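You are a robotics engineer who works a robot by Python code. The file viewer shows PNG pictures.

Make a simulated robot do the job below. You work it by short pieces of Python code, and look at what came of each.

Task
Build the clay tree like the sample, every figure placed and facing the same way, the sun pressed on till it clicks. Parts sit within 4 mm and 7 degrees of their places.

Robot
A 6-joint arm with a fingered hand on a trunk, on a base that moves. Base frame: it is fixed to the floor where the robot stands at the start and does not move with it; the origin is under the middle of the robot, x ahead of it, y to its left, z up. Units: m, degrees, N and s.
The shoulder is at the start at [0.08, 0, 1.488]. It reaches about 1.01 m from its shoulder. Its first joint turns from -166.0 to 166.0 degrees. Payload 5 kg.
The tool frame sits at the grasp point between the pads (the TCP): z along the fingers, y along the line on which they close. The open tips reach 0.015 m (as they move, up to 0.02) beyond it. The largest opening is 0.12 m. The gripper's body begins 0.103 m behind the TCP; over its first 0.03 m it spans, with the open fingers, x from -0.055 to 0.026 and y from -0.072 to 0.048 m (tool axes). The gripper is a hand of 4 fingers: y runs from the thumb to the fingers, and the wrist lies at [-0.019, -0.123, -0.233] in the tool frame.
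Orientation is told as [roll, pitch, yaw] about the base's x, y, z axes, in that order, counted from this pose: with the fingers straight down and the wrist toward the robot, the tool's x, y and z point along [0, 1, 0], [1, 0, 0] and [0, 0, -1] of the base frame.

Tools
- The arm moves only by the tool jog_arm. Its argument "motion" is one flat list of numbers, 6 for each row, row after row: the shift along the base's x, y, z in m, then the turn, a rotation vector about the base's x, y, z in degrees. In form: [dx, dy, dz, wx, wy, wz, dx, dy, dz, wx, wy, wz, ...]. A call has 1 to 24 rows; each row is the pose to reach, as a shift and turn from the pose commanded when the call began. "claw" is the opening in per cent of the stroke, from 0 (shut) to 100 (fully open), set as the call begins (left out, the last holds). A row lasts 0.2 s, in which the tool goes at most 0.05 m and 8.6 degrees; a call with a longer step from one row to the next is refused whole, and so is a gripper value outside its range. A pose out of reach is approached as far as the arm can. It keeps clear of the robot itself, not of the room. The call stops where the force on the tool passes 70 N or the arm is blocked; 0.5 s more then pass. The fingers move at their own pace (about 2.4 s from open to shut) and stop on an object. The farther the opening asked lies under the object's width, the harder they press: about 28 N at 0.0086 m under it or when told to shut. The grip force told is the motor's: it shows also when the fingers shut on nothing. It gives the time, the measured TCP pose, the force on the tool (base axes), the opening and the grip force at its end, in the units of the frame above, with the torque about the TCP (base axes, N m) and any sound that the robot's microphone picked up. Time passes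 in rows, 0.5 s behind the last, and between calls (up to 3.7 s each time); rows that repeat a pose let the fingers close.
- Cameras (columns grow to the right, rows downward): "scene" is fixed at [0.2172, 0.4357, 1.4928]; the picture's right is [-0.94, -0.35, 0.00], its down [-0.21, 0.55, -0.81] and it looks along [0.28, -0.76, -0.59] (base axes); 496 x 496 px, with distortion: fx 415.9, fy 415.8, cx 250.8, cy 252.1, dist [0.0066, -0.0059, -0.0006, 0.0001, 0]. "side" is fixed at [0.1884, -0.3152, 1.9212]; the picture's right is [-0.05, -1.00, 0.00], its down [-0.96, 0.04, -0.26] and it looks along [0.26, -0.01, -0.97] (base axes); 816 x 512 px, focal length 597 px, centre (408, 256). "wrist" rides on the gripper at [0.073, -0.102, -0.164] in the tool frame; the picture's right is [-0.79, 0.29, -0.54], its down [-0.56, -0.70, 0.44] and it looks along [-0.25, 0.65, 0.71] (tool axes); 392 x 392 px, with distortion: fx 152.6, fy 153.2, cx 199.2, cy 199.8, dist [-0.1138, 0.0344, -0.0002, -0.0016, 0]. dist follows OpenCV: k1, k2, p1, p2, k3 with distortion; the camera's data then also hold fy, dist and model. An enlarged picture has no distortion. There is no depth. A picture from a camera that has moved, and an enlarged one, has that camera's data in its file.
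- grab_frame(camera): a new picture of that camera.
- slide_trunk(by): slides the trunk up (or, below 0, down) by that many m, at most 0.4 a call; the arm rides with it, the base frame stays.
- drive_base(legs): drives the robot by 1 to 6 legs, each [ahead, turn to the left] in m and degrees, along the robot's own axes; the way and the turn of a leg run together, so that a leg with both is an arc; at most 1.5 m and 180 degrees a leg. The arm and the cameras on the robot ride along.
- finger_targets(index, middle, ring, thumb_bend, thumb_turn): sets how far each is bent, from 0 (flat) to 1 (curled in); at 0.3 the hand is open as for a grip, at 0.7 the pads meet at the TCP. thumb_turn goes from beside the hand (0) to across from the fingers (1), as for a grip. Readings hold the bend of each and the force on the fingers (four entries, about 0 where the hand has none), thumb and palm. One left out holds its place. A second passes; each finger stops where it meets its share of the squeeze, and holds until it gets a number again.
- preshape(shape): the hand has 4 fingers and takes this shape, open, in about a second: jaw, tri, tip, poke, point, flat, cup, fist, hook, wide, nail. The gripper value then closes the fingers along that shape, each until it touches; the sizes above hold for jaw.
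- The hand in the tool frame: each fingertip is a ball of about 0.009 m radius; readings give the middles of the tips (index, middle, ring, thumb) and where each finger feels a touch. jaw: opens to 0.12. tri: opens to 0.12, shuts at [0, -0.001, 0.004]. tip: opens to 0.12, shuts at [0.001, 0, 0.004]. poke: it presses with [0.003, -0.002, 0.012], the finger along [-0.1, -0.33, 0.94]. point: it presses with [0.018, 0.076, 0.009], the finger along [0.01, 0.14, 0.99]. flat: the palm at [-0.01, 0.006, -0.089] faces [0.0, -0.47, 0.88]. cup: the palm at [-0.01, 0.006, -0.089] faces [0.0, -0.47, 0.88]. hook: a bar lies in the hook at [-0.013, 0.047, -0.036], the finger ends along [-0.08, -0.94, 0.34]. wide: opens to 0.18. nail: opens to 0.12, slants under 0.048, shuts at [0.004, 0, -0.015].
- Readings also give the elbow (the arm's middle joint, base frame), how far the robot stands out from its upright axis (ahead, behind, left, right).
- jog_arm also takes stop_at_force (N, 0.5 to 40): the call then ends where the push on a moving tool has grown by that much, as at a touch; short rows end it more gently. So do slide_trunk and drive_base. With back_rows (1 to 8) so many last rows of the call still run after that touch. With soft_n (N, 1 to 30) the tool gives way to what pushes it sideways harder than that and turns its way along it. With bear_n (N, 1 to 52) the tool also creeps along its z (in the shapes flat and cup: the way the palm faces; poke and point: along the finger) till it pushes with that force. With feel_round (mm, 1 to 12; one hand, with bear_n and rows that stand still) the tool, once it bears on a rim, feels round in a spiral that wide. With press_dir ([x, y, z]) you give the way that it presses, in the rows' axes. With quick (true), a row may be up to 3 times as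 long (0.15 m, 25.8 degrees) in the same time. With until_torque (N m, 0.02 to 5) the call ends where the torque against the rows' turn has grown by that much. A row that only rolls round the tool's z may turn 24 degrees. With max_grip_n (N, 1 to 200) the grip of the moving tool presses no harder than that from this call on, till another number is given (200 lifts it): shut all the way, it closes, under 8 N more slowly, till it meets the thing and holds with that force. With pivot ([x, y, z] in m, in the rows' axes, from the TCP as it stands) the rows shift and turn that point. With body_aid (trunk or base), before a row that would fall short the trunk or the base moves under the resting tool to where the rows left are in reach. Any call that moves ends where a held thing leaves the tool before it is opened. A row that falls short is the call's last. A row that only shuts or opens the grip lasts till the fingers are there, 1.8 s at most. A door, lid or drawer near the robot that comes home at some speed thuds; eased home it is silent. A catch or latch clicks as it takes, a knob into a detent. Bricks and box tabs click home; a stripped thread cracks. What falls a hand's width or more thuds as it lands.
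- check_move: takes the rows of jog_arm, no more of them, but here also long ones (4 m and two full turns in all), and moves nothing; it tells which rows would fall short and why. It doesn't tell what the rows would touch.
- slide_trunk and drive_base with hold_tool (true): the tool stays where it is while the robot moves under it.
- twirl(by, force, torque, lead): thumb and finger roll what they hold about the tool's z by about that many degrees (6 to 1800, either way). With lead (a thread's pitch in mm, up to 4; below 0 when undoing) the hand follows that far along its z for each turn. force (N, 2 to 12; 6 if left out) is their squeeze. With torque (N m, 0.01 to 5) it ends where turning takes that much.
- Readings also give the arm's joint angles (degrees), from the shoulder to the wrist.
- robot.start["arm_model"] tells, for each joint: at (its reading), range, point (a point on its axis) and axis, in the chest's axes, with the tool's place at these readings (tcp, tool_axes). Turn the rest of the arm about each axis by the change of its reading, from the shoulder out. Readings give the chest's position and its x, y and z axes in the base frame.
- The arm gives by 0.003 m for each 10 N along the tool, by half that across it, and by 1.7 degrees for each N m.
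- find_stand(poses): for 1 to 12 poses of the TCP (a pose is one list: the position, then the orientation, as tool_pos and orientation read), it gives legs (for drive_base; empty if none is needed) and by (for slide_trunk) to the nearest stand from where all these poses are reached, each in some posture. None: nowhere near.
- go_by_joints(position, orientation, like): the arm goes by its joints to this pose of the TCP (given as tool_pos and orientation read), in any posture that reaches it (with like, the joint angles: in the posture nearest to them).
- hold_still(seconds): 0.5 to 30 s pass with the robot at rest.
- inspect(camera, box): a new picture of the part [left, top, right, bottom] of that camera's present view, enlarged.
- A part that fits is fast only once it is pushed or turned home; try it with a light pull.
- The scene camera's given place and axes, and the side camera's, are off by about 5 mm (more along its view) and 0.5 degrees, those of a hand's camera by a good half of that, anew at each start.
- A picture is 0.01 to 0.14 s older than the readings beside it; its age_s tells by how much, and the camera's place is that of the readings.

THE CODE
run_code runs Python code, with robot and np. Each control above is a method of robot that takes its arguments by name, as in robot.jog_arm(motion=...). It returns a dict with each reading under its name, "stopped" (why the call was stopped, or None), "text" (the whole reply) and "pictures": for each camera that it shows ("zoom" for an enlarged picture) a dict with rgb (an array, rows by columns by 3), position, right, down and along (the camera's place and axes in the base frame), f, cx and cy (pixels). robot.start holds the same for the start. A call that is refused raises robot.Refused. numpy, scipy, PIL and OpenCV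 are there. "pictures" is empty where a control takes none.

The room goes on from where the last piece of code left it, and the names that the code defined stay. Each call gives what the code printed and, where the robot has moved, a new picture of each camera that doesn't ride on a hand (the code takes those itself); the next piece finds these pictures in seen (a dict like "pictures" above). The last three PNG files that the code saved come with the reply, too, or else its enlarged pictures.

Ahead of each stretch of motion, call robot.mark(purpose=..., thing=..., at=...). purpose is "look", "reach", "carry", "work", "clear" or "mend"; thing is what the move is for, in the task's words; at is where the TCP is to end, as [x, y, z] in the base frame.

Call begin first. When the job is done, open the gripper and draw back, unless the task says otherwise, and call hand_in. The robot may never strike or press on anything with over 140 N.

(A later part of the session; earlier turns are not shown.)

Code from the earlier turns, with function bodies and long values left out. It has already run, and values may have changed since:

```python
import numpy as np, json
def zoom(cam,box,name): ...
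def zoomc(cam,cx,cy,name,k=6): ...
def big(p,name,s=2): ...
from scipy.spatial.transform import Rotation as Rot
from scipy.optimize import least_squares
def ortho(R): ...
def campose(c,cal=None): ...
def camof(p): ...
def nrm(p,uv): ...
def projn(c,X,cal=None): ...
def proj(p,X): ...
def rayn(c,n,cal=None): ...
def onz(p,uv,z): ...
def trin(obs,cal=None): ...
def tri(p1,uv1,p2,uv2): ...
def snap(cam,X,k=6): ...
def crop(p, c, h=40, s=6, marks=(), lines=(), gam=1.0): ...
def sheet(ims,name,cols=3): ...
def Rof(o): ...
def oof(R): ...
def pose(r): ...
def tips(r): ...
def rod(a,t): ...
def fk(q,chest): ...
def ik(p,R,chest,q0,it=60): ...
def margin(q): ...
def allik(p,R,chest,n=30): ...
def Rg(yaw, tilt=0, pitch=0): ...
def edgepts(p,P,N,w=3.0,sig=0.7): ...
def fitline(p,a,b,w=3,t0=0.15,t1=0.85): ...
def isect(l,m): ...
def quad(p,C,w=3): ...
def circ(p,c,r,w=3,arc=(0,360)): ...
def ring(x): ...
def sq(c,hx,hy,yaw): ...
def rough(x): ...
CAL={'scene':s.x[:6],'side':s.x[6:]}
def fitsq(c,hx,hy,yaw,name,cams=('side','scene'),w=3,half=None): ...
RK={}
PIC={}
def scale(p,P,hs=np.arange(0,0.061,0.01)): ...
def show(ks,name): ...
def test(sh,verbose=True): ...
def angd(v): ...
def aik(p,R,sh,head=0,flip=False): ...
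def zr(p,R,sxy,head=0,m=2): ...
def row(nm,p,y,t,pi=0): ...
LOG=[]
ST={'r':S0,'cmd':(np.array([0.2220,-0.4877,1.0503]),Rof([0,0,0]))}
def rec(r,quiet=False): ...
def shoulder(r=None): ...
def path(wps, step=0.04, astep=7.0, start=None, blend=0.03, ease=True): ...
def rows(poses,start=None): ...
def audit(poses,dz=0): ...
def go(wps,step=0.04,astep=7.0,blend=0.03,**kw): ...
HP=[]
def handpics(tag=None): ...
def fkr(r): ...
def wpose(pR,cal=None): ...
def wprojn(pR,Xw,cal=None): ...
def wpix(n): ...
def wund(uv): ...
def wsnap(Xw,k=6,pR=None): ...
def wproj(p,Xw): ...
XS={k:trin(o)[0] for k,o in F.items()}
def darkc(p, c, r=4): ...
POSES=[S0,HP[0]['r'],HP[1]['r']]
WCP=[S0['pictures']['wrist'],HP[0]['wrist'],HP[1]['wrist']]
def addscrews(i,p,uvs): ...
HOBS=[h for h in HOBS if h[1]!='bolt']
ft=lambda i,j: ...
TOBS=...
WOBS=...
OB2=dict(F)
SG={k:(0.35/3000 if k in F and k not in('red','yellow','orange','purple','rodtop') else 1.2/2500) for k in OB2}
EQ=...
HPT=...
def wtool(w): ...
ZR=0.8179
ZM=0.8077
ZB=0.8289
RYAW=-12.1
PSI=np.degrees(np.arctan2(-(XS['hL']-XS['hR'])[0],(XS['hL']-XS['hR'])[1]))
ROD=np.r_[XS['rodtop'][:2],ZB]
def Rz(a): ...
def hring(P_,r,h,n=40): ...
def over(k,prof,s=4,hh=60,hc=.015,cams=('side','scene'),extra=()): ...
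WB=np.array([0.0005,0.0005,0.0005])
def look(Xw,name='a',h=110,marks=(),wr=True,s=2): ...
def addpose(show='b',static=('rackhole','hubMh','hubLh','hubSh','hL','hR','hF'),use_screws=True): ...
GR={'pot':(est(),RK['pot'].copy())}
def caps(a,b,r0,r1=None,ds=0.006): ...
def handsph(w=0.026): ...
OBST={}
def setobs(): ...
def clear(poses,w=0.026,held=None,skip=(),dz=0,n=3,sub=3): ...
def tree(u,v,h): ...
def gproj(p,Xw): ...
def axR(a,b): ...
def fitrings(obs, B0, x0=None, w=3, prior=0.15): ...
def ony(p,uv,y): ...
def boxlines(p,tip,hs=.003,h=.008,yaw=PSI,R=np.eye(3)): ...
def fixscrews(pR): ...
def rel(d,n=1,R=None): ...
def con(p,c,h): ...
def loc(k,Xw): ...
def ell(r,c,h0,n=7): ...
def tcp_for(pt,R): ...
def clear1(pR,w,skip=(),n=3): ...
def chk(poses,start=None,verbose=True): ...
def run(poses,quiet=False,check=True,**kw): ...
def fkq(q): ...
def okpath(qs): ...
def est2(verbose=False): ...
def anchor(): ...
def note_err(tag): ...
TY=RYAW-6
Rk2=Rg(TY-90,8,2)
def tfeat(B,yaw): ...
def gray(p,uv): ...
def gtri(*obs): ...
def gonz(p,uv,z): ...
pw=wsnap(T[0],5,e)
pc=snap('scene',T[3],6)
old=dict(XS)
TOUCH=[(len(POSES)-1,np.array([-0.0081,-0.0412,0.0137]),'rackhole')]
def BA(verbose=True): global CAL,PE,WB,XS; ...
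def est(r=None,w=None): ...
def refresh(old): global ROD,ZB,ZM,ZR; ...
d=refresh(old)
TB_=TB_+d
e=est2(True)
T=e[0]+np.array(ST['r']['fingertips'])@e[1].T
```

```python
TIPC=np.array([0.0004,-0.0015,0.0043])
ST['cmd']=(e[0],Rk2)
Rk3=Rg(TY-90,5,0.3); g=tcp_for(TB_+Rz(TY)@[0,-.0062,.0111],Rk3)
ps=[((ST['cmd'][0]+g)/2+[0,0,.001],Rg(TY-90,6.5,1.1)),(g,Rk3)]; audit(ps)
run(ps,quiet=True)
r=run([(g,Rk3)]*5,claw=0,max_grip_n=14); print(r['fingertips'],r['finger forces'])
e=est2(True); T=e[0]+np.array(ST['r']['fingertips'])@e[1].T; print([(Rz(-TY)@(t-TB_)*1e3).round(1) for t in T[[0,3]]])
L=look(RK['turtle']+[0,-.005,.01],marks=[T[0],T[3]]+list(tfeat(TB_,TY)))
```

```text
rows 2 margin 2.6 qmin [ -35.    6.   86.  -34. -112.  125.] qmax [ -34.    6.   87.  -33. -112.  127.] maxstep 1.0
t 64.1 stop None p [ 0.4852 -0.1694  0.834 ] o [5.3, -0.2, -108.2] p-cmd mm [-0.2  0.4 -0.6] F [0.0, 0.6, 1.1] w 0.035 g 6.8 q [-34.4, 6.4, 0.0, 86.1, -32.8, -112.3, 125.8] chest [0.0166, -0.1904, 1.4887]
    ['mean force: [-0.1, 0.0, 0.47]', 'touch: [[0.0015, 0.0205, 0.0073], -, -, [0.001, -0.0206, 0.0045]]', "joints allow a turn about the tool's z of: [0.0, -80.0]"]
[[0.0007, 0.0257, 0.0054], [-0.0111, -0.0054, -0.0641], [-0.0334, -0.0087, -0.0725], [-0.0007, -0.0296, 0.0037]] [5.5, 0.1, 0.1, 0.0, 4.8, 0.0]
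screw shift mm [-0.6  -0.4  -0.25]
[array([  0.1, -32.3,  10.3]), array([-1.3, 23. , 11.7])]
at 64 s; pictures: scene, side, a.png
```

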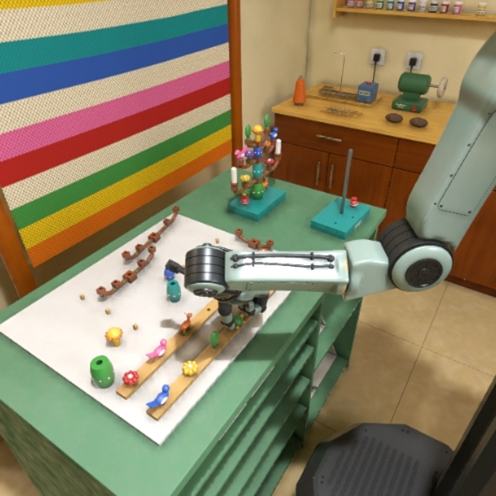

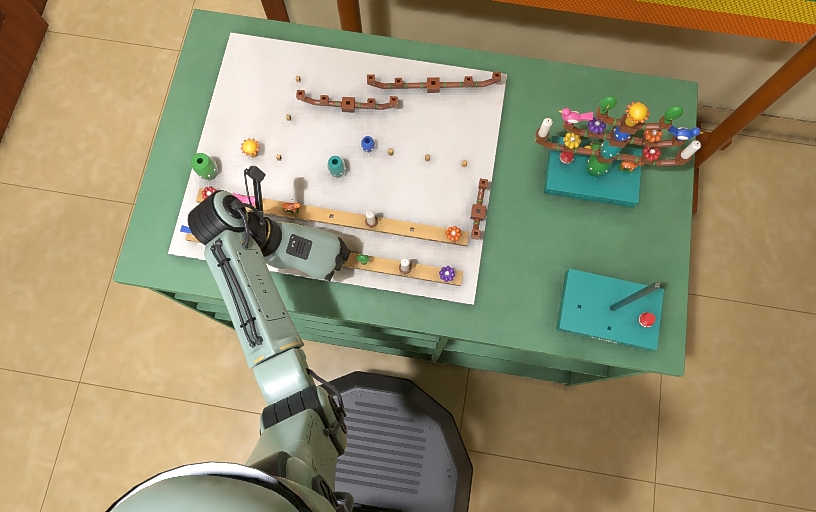

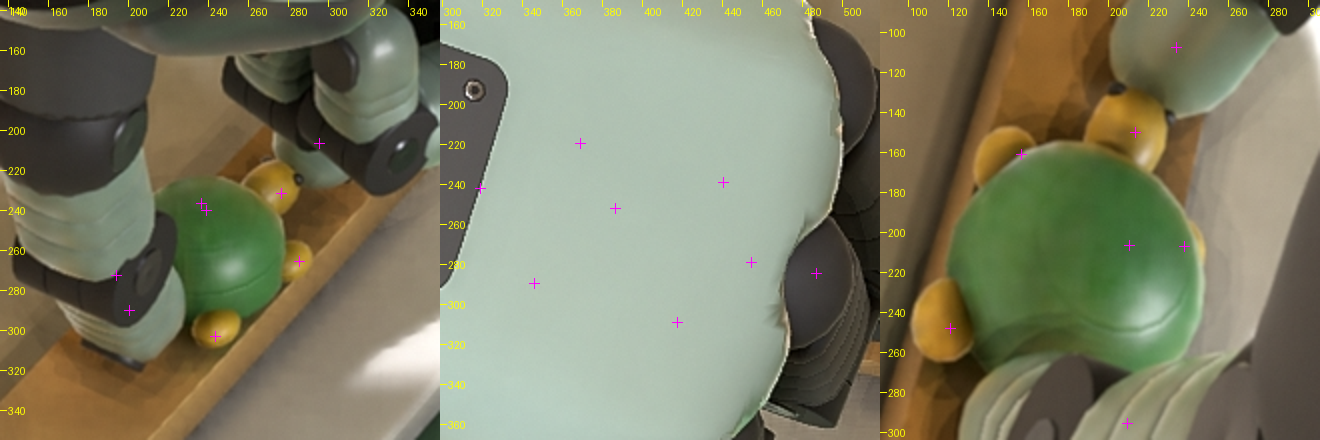

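```python
GR['turtle']=(e,TB_.copy())
tgt=tcp_for(tree(-.0062,-.038,.0111),Rg(PSI-90,5,.3))
robot.mark(purpose='carry',thing='turtle',at=tgt.tolist())
r=run(rel([0,0,.015],3)); print(r['fingertips'],r['finger forces'])
e=est2(True); (pg,Rgp),B=GR['turtle']; OFF=Rgp.T@(B-pg); Bn=e[0]+e[1]@OFF
L=look(Bn+[0,-.005,.006],marks=list(tfeat(Bn,TY)),h=80,s=3)
```

```text
t 65.2 stop None p [ 0.4849 -0.1692  0.8478] o [5.3, -0.1, -108.2] p-cmd mm [-0.5  0.6 -1.8] F [0.4, 1.5, 0.3] w 0.0357 g 6.4 q [-34.4, 6.2, 0.0, 88.8, -33.4, -114.3, 124.3] chest [0.0168, -0.1904, 1.4887]
    ['touch: [[0.0023, 0.0182, 0.0071], -, -, [0.0019, -0.0219, 0.0049]]', "joints allow a turn about the tool's z of: [0.0, -80.0]"]
[[0.0007, 0.0257, 0.0054], [-0.011, -0.0028, -0.0699], [-0.0327, -0.0049, -0.0779], [-0.0007, -0.0296, 0.0037]] [5.0, 0.0, 0.1, 0.0, 5.3, 0.1]
screw shift mm [-0.64 -0.28 -0.24]
at 65 s; pictures: scene, side, a.png
```

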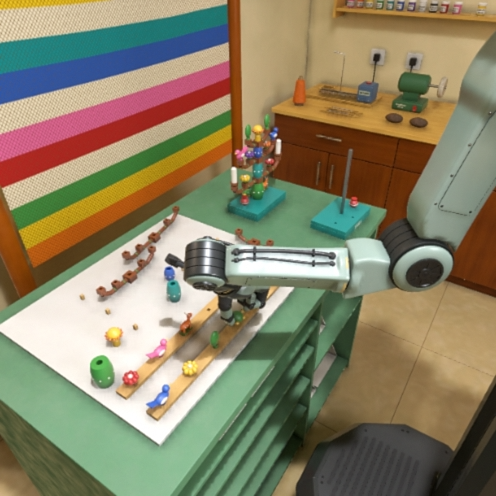

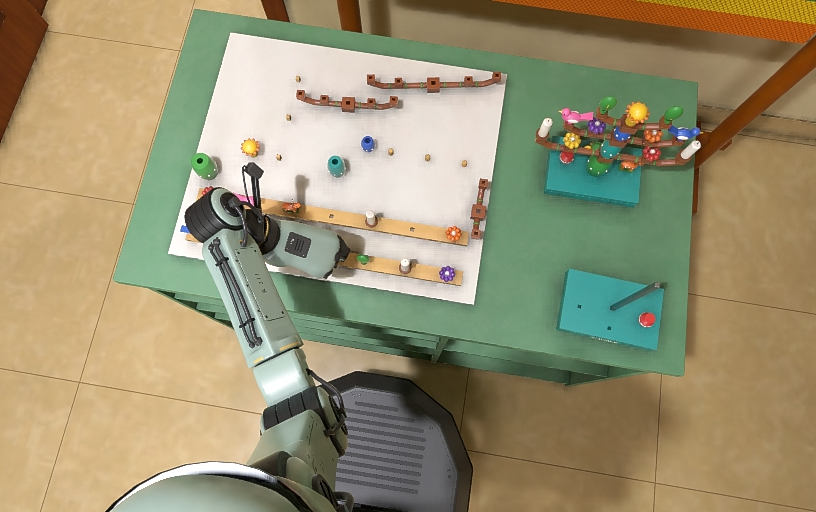

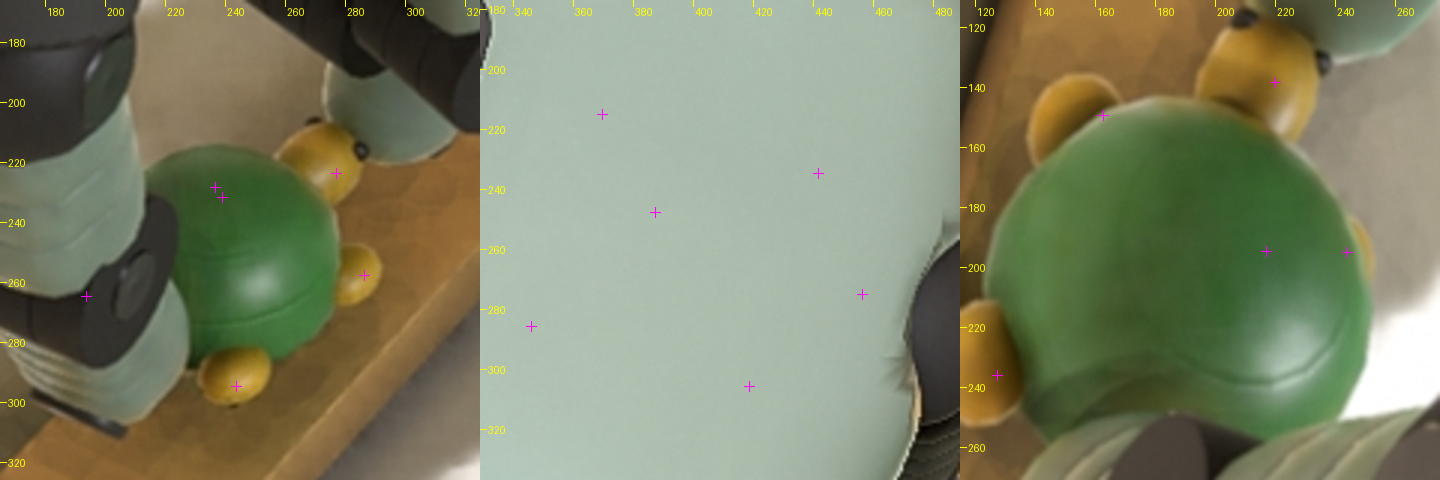

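```python
from scipy.spatial import ConvexHull
def look(Xw,name='a',h=110,marks=(),wr=True,s=2,e=None,lines=()):
    out={};ims=[]; e=e or est2()
    for cam in('scene','side')+(('wrist',) if wr else ()):
        p=wsnap(Xw,6,e) if cam=='wrist' else snap(cam,Xw); out[cam]=p
        ims.append(crop(p,gproj(p,Xw),h,s,marks=[gproj(p,m) for m in marks],lines=[gproj(p,l) for l in lines]))
    sheet(ims,name,3); return out
def lathe(prof,n=48): return np.concatenate([hring(np.zeros(3),r,h,n) for r,h in prof])
def ellip(c,s,n=24):
    a,b=np.meshgrid(np.linspace(0,2*np.pi,2*n,endpoint=False),np.linspace(-np.pi/2,np.pi/2,n))
    return (np.array(c)+np.c_[(np.cos(a)*np.cos(b)).ravel(),(np.sin(a)*np.cos(b)).ravel(),np.sin(b).ravel()]*np.array(s))*1e-3
def silfit(obs,B0,R0_=np.eye(3),sig=(.003,.003,.0006,.03,.03,.05),ws=(7,4,2),name=None,h=80,s=3,x0=None,quiet=False):
    # obs: (pic, points of a convex piece in the body frame, [arcs of outward normal in image degrees])
    x=np.zeros(6) if x0 is None else np.array(x0,float); sig=np.array(sig)
    def W(x,P_): return B0+x[:3]+P_@(Rot.from_rotvec(x[3:]).as_matrix()@R0_).T
    for ww in ws:
        D=[]
        for p,P_,arcs in obs:
            U=gproj(p,W(x,P_)); hv=ConvexHull(U).vertices; a=hv;b=np.roll(hv,-1)
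            ln=np.linalg.norm(U[b]-U[a],axis=1); cs=np.r_[0,np.cumsum(ln)]; t=np.arange(0,cs[-1],3.0); i=np.searchsorted(cs,t,side='right')-1; f=((t-cs[i])/ln[i])[:,None]
            Q=P_[a[i]]*(1-f)+P_[b[i]]*f; d=(U[b[i]]-U[a[i]])/ln[i][:,None]; N=np.c_[d[:,1],-d[:,0]]
            an=np.degrees(np.arctan2(N[:,1],N[:,0])); m=np.zeros(len(t),bool)
            for lo,hi in arcs: m|=((an-lo)%360)<=(hi-lo)
            if m.sum()==0: continue
            E,st=edgepts(p,gproj(p,W(x,Q[m])),N[m],ww*(1.4 if 'pR' in p else 1)); D.append((p,Q[m],N[m],E))
        def f(x): return np.concatenate([((gproj(p,W(x,Q))-E)*N).sum(1)*(0.6 if 'pR' in p else 1)*0.4 for p,Q,N,E in D])
        sol=least_squares(lambda x:np.r_[np.sign(f(x))*np.sqrt(2*0.25**2*np.log1p((f(x)/0.25)**2/2)*2),x/sig*0.7],x,x_scale=[.001]*3+[.02]*3); x=sol.x
    if not quiet: print('shift mm',(x[:3]*1e3).round(2),'rot',np.degrees(x[3:]).round(1),'res',[round(float(np.median(((gproj(p,W(x,Q))-E)*N).sum(1))),1) for p,Q,N,E in D])
    if name:
        pics=[]
        for p,_,_ in obs:
            if not any(p is q for q in pics): pics.append(p)
        ims=[]
        for p in pics:
            ls=[];ms=[];allU=[]
            for q,P_,_ in obs:
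                if q is p: U=gproj(p,W(x,P_)); hv=ConvexHull(U).vertices; ls.append(U[np.r_[hv,hv[0]]]); allU.append(U)
            for q,Q,N,E in D:
                if q is p: ms+=list(E[::3])
            allU=np.concatenate(allU); ims.append(crop(p,(allU.min(0)+allU.max(0))/2,h,s,lines=ls,marks=ms))
        sheet(ims,name,3)
    return B0+x[:3],Rot.from_rotvec(x[3:]).as_matrix()@R0_
shell=np.r_[lathe([(14.3,0),(15.1,4),(15.1,7)]),ellip((0,0,7),(15.1,15.1,11.3))]; shell=shell[shell[:,2]>=0]
head=ellip((0,-20.8,6),(4.8,6.5,4.6))
foot=lambda a,b:ellip((12*a,11.7*b,3),(3.7,4.6,3.1))
a,b=PIC['turtle']['side'],PIC['turtle']['scene']
_=silfit([(a,shell,[(0,360)]),(b,shell,[(0,360)]),(a,head,[(-90,90)]),(b,head,[(-150,50)]),(a,foot(-1,1),[(50,240)]),(b,foot(-1,1),[(-30,180)]),(b,foot(1,1),[(60,260)]),(a,foot(1,-1),[(-130,40)])],RK['turtle'],Rz(RYAW),name='a')
L=look(Bn+[0,-.005,.006],name='c',e=e); w_,c_=L['wrist'],L['scene']
Bf,Rf=silfit([(w_,shell,[(140,375)]),(c_,shell,[(-120,70)]),(w_,head,[(160,220),(-10,40)]),(c_,head,[(-160,-110),(0,60)]),(w_,foot(1,1),[(80,270)]),(w_,foot(1,-1),[(160,310)]),(c_,foot(-1,1),[(-30,180)]),(c_,foot(-1,-1),[(-80,110)])],Bn,Rz(TY),name='b')
```

```text
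shift mm [ 0.59 -0.05 -0.23] rot [-0.1 -0.8  2. ] res [0.1, -0.2, 0.5, 0.2, 0.2, 1.1, -0.4, 1.8]
shift mm [ 1.47 -0.05  0.6 ] rot [ 0.9 -0.8 -0.2] res [0.1, -0.0, -0.2, -1.4, 0.5, 1.2, 1.0, 0.7]
at 65 s; pictures: a.png, c.png, b.png
```

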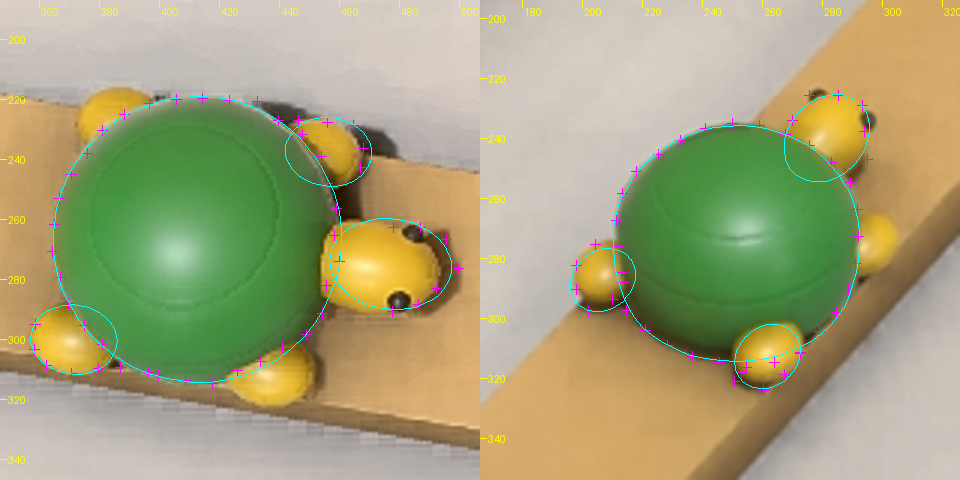

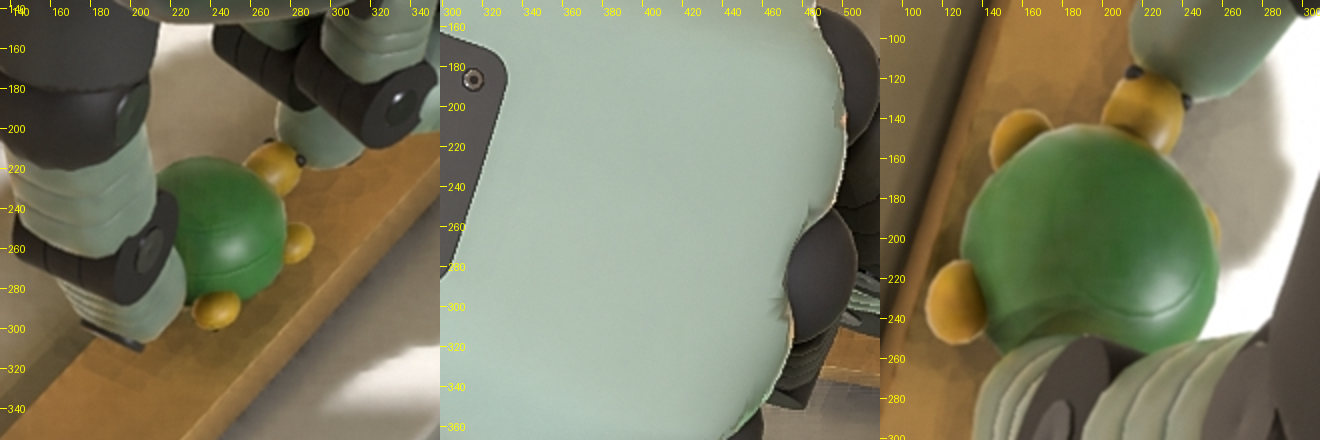

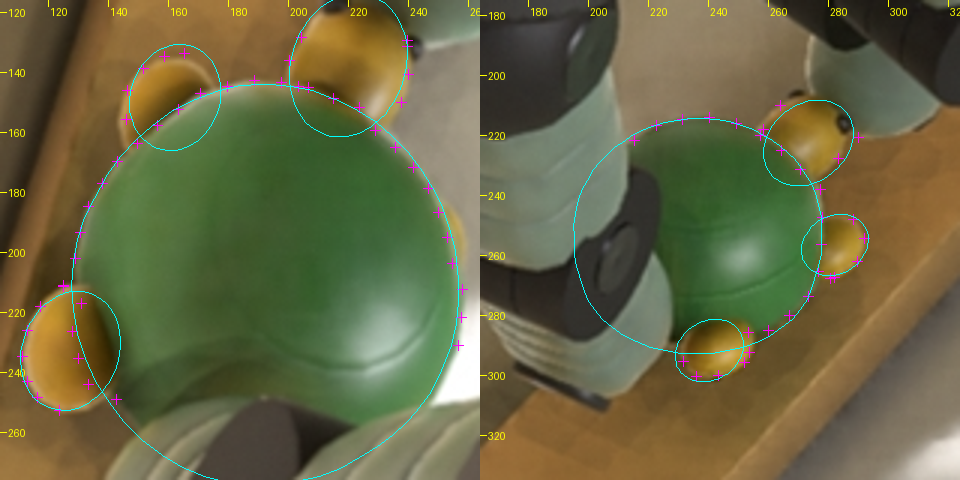

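```python
OFF=e[1].T@(Bf-e[0]); ROFF=e[1].T@Rf; print(OFF)
Rt=Rg(PSI-90+0.7,5,.3); tgt=XS['hF']+[0,0,.014]-Rt@OFF
st=(e[0]+[0,0,.068],Rk3)
ps=path([(np.array([.52,-.30,.925]),Rg(-104,5,2)),(np.array([.46,-.47,.915]),Rg(-104,5,2)),(tree(.045,-.07,.06),Rt),(tgt+[0,0,.022],Rt),(tgt,Rt)],start=st,step=.04,blend=.025)
audit(ps,dz=.068); old=ST['cmd']; ST['cmd']=st
clear(ps,.037,held=caps((0,-.006,.008),(0,-.006,.016),.015),skip=('turtle',),dz=.068); ST['cmd']=old
def trunk(by,**kw):
    r=robot.slide_trunk(by=by,**kw)
    if not kw.get('hold_tool'): ST['cmd']=(ST['cmd'][0]+[0,0,by],ST['cmd'][1])
    rec(r)
    if r['stopped'] and 'stop_at_force' not in kw: raise Exception(r['stopped'])
    return r
print(ST['r']['trunk travel left (down, up)'])
```

```text
[ 0.001  -0.0071  0.0151]
rows 17 margin 2.0 qmin [ -32.   -4.   78.  -39. -113.   55.] qmax [ 48.   7.  97. -26. -57. 121.] maxstep 7.0
clearance [(('index', 'potP'), 15, 16), (('palm', 'rod'), 18, 16), (('held', 'rod'), 20, 16)]
[-0.767, 0.073]
at 65 s; pictures: none, as the robot has not moved
```

```python
ST['cmd']=(e[0],Rk3)
trunk(0.068); e=note_err('trunk'); ST['cmd']=(e[0],Rk3)
run(ps); e=note_err('turtle over hole'); print(ST['r']['fingertips'],ST['r']['finger forces'])
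Bn=e[0]+e[1]@OFF; print('origin-hole',(Bn-XS['hF'])*1e3)
L=look(Bn+[0,0,0.0],name='a',e=e,h=100,lines=[sq(XS[k],.0035,.0035,PSI)[[0,1,2,3,0]] for k in('hF','hL')],marks=tfeat(Bn,PSI))
```

```text
t 66.6 stop None p [ 0.486  -0.1688  0.9162] o [5.2, -0.1, -108.2] p-cmd mm [ 0.8  0.2 -0.2] F [0.6, -0.1, 0.1] w 0.0357 g 5.7 q [-34.4, 6.2, 0.0, 88.8, -33.4, -114.4, 124.3] chest [0.0163, -0.1908, 1.5558]
    ['touch: [[0.0016, 0.0195, 0.0065], -, -, [0.002, -0.0229, 0.0051]]']
screw shift mm [-0.24 -0.01 -0.08]
trunk est-cmd mm [-0.  -0.   0.1] deg [ 0.08 -0.24 -0.09]
t 68.2 stop stopped in row 7: the held thing left the tool; the commanded pose is now the measured one p [ 0.5106 -0.3283  0.9221] o [4.8, -1.7, -103.9] p-cmd mm [0. 0. 0.] F [0.0, 0.8, 1.3] w 0.012 g 0.2 q [-12.8, 3.9, 0.0, 92.1, -39.0, -100.5, 101.2] chest [0.0176, -0.1881, 1.5559]
    ["joints allow a turn about the tool's z of: [30.0, -210.0]", 'stopped in row 7: the held thing left the tool; the commanded pose is now the measured one']
Traceback (most recent call last):
  File "code55", line 4, in <module>
    run(ps); e=note_err('turtle over hole'); print(ST['r']['fingertips'],ST['r']['finger forces'])
    ~~~^^^^
  File "code39", line 21, in run
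    if not any(k in kw for k in('stop_at_force','bear_n')): raise Exception('stopped: '+r['stopped'])
                                                            ^^^^^^^^^^^^^^^^^^^^^^^^^^^^^^^^^^^^^^^^^
Exception: stopped: stopped in row 7: the held thing left the tool; the commanded pose is now the measured one
at 68 s; pictures: scene, side, 325_zoom.png
```

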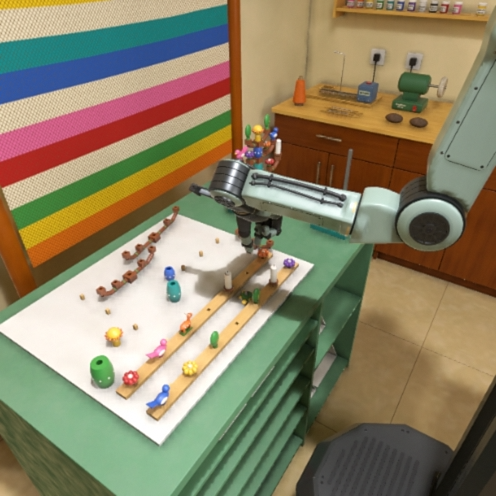

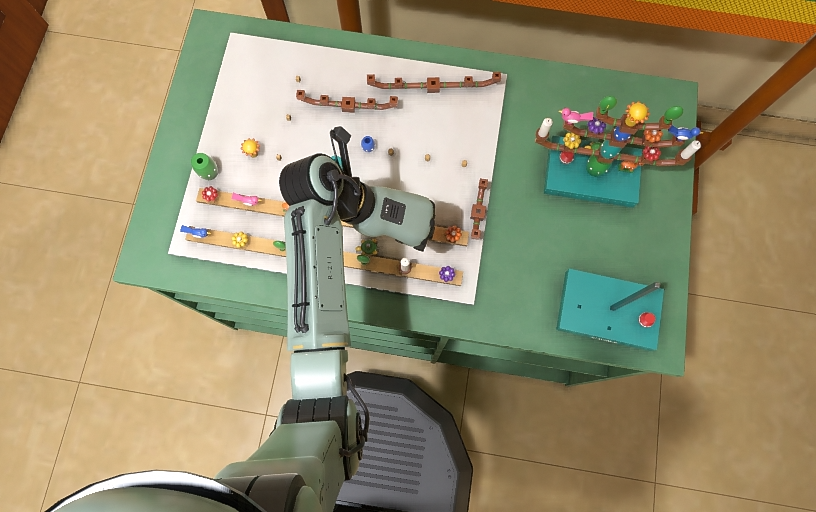

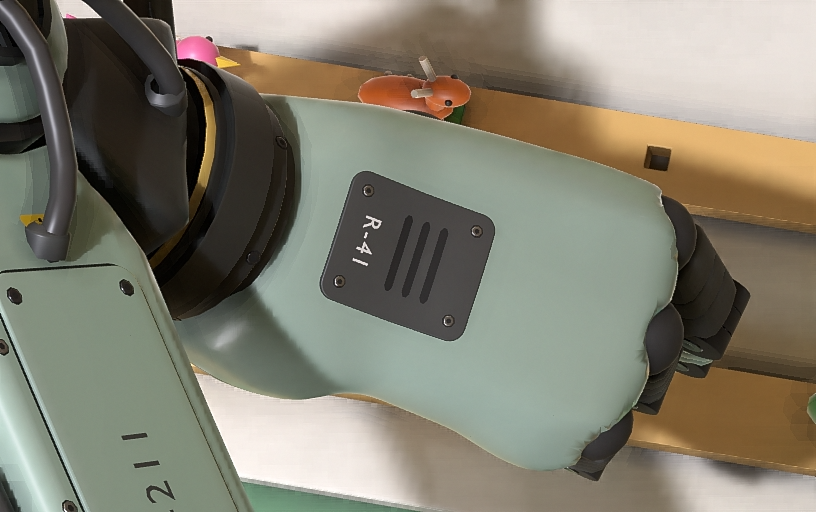

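```python
print(ST['r']['text'])
Xt=onz(seen['side'],(370,246),0.82); print(Xt)
L=look(Xt,name='a',h=110,s=3)
```

```text
clock: 68.2
tool_pos: [0.5106, -0.3283, 0.9221]
orientation: [4.8, -1.7, -103.9]
wrist_force: [0.0, 0.8, 1.3]
wrist_torque: [-0.01, 0.0, 0.03]
gripper_width: 0.012
grasp_force: 0.2
shape: tip
bend: [0.63, 0.93, 0.95, 0.65, 1.0]
finger forces: [0.0, 0.0, 0.1, 0.0, 0.0, 0.0]
fingertips: [[0.0019, 0.0167, 0.0046], [-0.0121, -0.0049, -0.0549], [-0.0334, -0.0084, -0.0648], [-0.0001, -0.0185, 0.0038]]
joint angles: [-12.8, 3.9, 0.0, 92.1, -39.0, -100.5, 101.2]
elbow: [0.1603, -0.2038, 1.1499]
joints allow a turn about the tool's z of: [30.0, -210.0]
trunk travel left (down, up): [-0.835, 0.005]
robot x, y, heading: [0.0172, -0.1892, -11.2]
stands out: [0.593, 0.296, 0.338, 0.338]
chest position: [0.0176, -0.1881, 1.5559]
chest axes: [[0.9808, -0.1949, -0.0006], [0.1949, 0.9808, -0.0017], [0.0009, 0.0015, 1.0]]
stopped in row 7: the held thing left the tool; the commanded pose is now the measured one
[ 0.5031 -0.2539  0.82  ]
at 68 s; pictures: a.png
```

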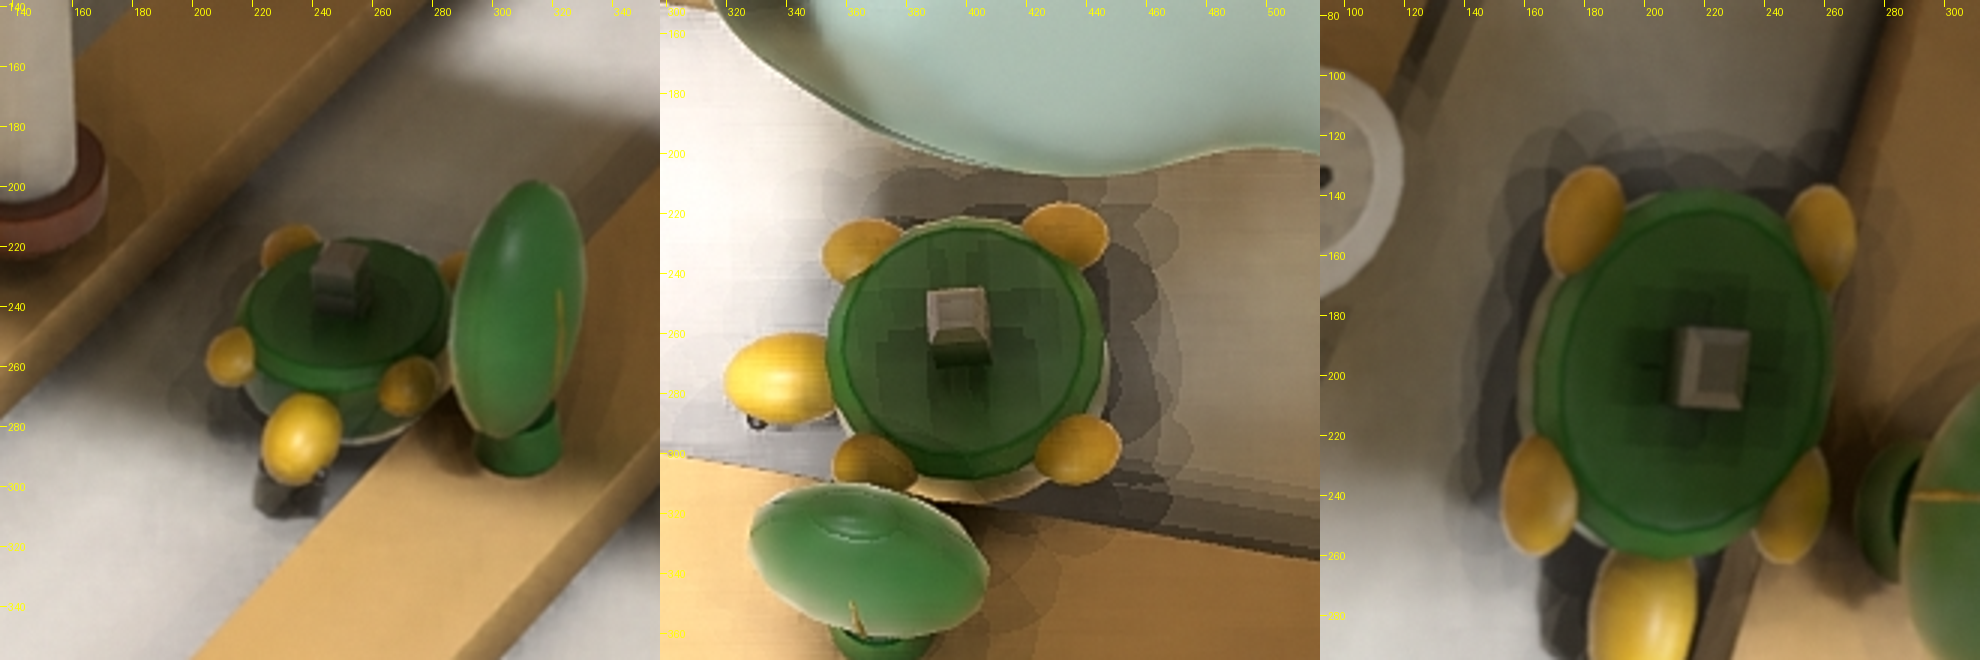

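```python
e=est2(True); L=look(Xt,name='c',e=e); a,b,w_=L['side'],L['scene'],L['wrist']
print('peg tip',gtri((a,(397,253)),(b,(249.5,224.5)),(w_,(224,197))), 'head',gtri((a,(341,275)),(b,(236.5,284))))
B0=np.array([0.5035,-0.2505,ZM+.0183]); R0_=Rz(3)@Rot.from_euler('x',180,degrees=True).as_matrix()
shell=np.r_[lathe([(13,0),(15.1,2.5),(15.1,7)]),ellip((0,0,7),(15.1,15.1,11.3))]; shell=shell[shell[:,2]>=0]
head=ellip((0,-20.3,6),(4.8,6.5,4.5)); foot=lambda a,b:ellip((12*a,11.5*b,3),(3.6,4.5,3.0))
pegtop=np.r_[sq([0,0,-.0075],.003,.003,0),sq([0,0,-.0085],.002,.002,0)]
Bu,Ru=silfit([(a,shell,[(-110,-70),(-20,20)]),(a,head,[(100,260)]),(a,foot(1,1),[(-150,40)]),(a,foot(-1,1),[(-40,140)]),(a,foot(1,-1),[(140,290)]),(a,pegtop,[(170,370)]),(b,head,[(0,220)]),(b,foot(1,-1),[(80,280)]),(b,shell,[(-100,-50),(40,130)]),(w_,foot(1,1),[(150,350)]),(w_,foot(-1,1),[(-130,60)]),(w_,foot(1,-1),[(60,260)])],B0,R0_,sig=(.004,.004,.002,.15,.15,.15),ws=(9,6,4,2),name='a')
print(Bu,Ru, 'head dir',np.degrees(np.arctan2(-Ru[1,1],-Ru[0,1])))
H=handsph(.012); ims=[]
for cam in('scene','side'):
    p=snap(cam,e[0]+[0,0,.04],5); im=crop(p,proj(p,e[0]+[0,0,.035]),130,3,lines=[ring(np.r_[proj(p,e[0]+e[1]@s[:3]),s[3]*p['f']/np.linalg.norm(e[0]-campose(cam)[0])]) for k in('index','thumb','curl') for s in H[k][::5]]); ims.append(im)
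sheet(ims,'b',2)
```

```text
screw shift mm [-0.81 -1.55 -0.3 ]
peg tip (array([ 0.5009, -0.2513,  0.835 ]), np.float64(0.0008070552033498229)) head (array([ 0.4986, -0.2323,  0.8206]), np.float64(0.00016048414543507118))
shift mm [-3.44 -1.16 -0.31] rot [-2.4  4.8 -0.7] res [0.3, 0.9, 0.2, -0.7, 2.2, -0.4, 0.1, -0.1, -0.1, -0.3, 1.5, -0.4]
[ 0.5001 -0.2517  0.827 ] [[ 0.9956  0.0421 -0.0834]
 [ 0.0387 -0.9984 -0.0411]
 [-0.085   0.0377 -0.9957]] head dir 92.41330647234402
at 68 s; pictures: c.png, a.png, b.png
```

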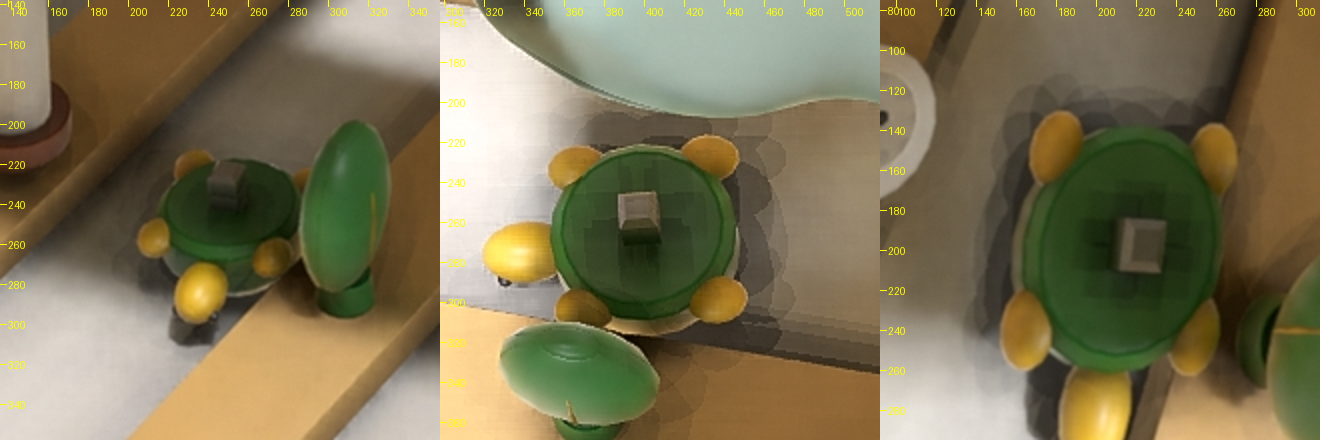

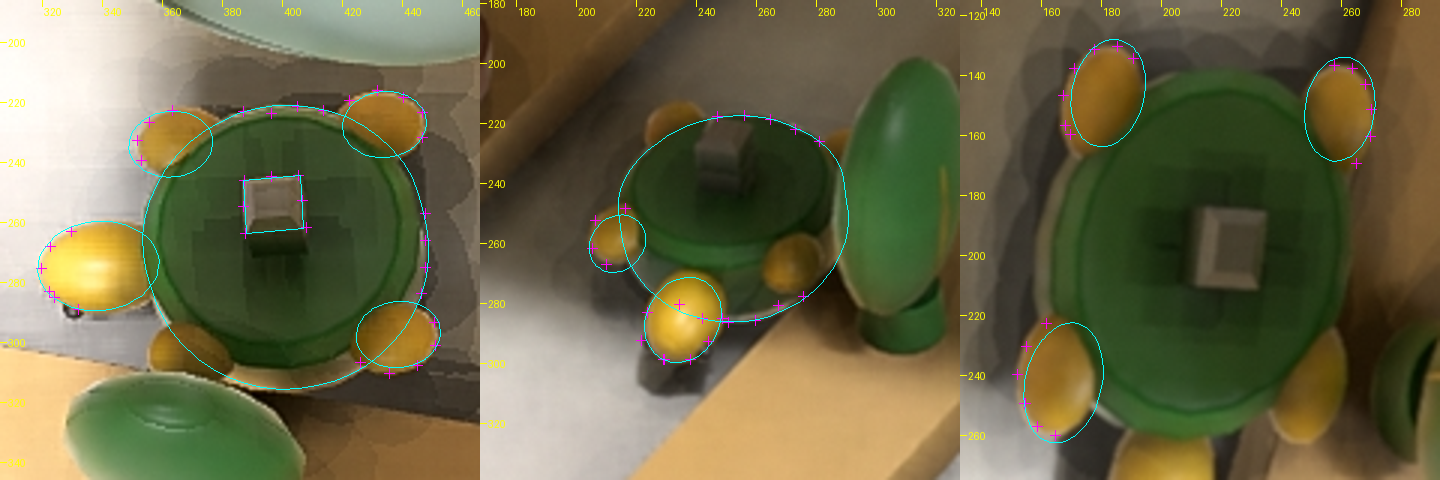

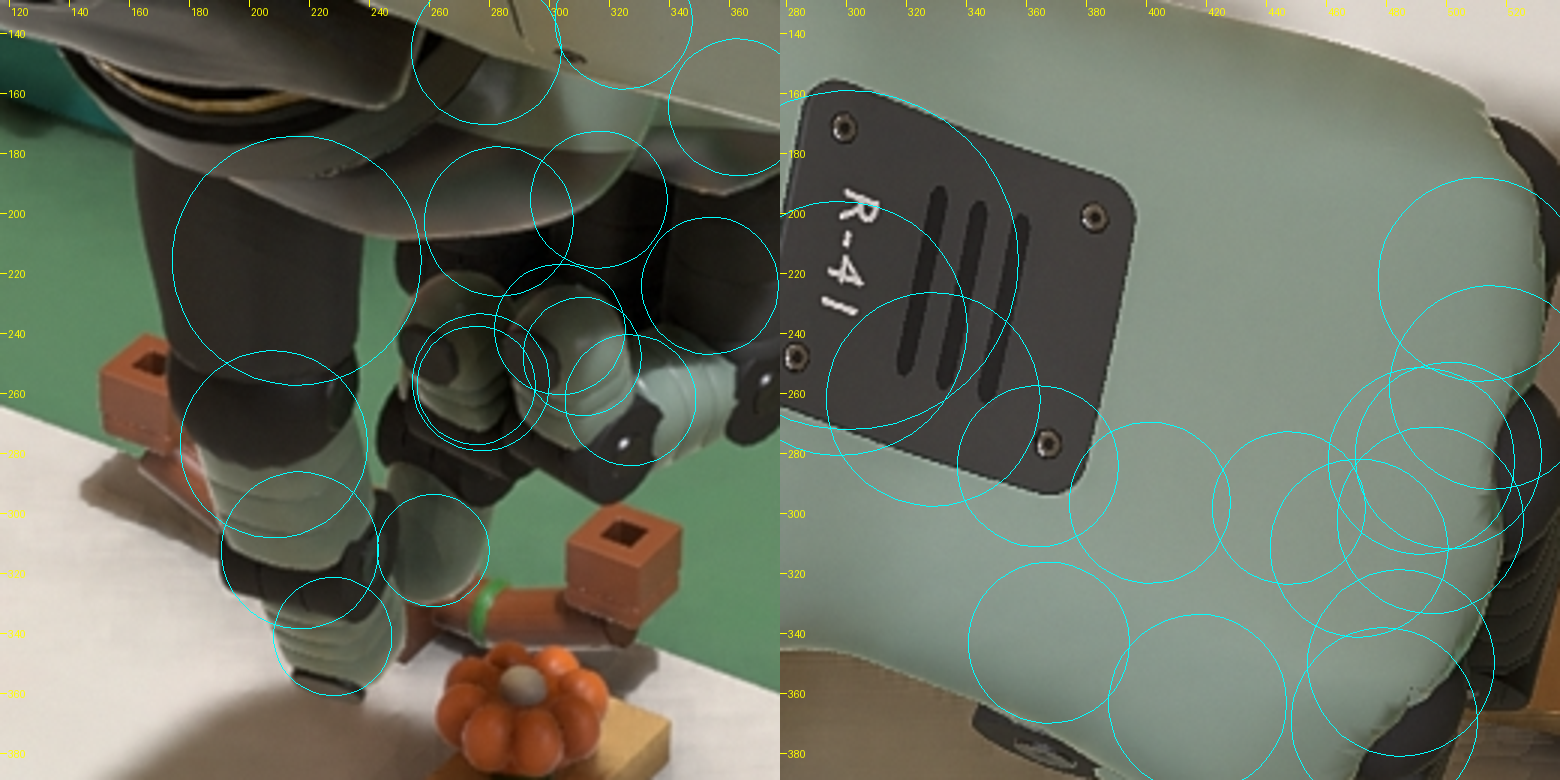

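```python
def onplane(p,uv,e,x):
    o,d=gray(p,uv); o=e[1].T@(o-e[0]); d=e[1].T@d; return ((o+d*(x-o[0])/d[0])*1e3).round(1)
p=snap('scene',e[0]+[0,0,.04],5)
crop(p,(320,250),90,5).save('a.png')
print('ring DIP',onplane(p,(322,277),e,-.0445),onplane(p,(322,277),e,-.047),'PIP',onplane(p,(369,255),e,-.047),onplane(p,(369,255),e,-.051))
d=HP[1]; e1=PE[2]; q=d['tipc']
crop(q,(248,160),(150,150),3).save('b.png')
print('mid DIP',onplane(q,(243,160),e1,-.002),'idx DIP',onplane(q,(155,197),e1,.012),'thumb IP',onplane(q,(341,254),e1,.011),'thumb MP',onplane(q,(346,176),e1,.013))
```

```text
ring DIP [-44.5  -9.9 -54. ] [-47.  -14.3 -57.9] PIP [-47.   27.7 -45.1] [-51.   20.2 -51.5]
mid DIP [ -2.    6.1 -38.7] idx DIP [ 12.   39.5 -17.3] thumb IP [ 11.  -47.1 -21.3] thumb MP [ 13.  -50.4 -59.5]
at 68 s; pictures: a.png, b.png
```

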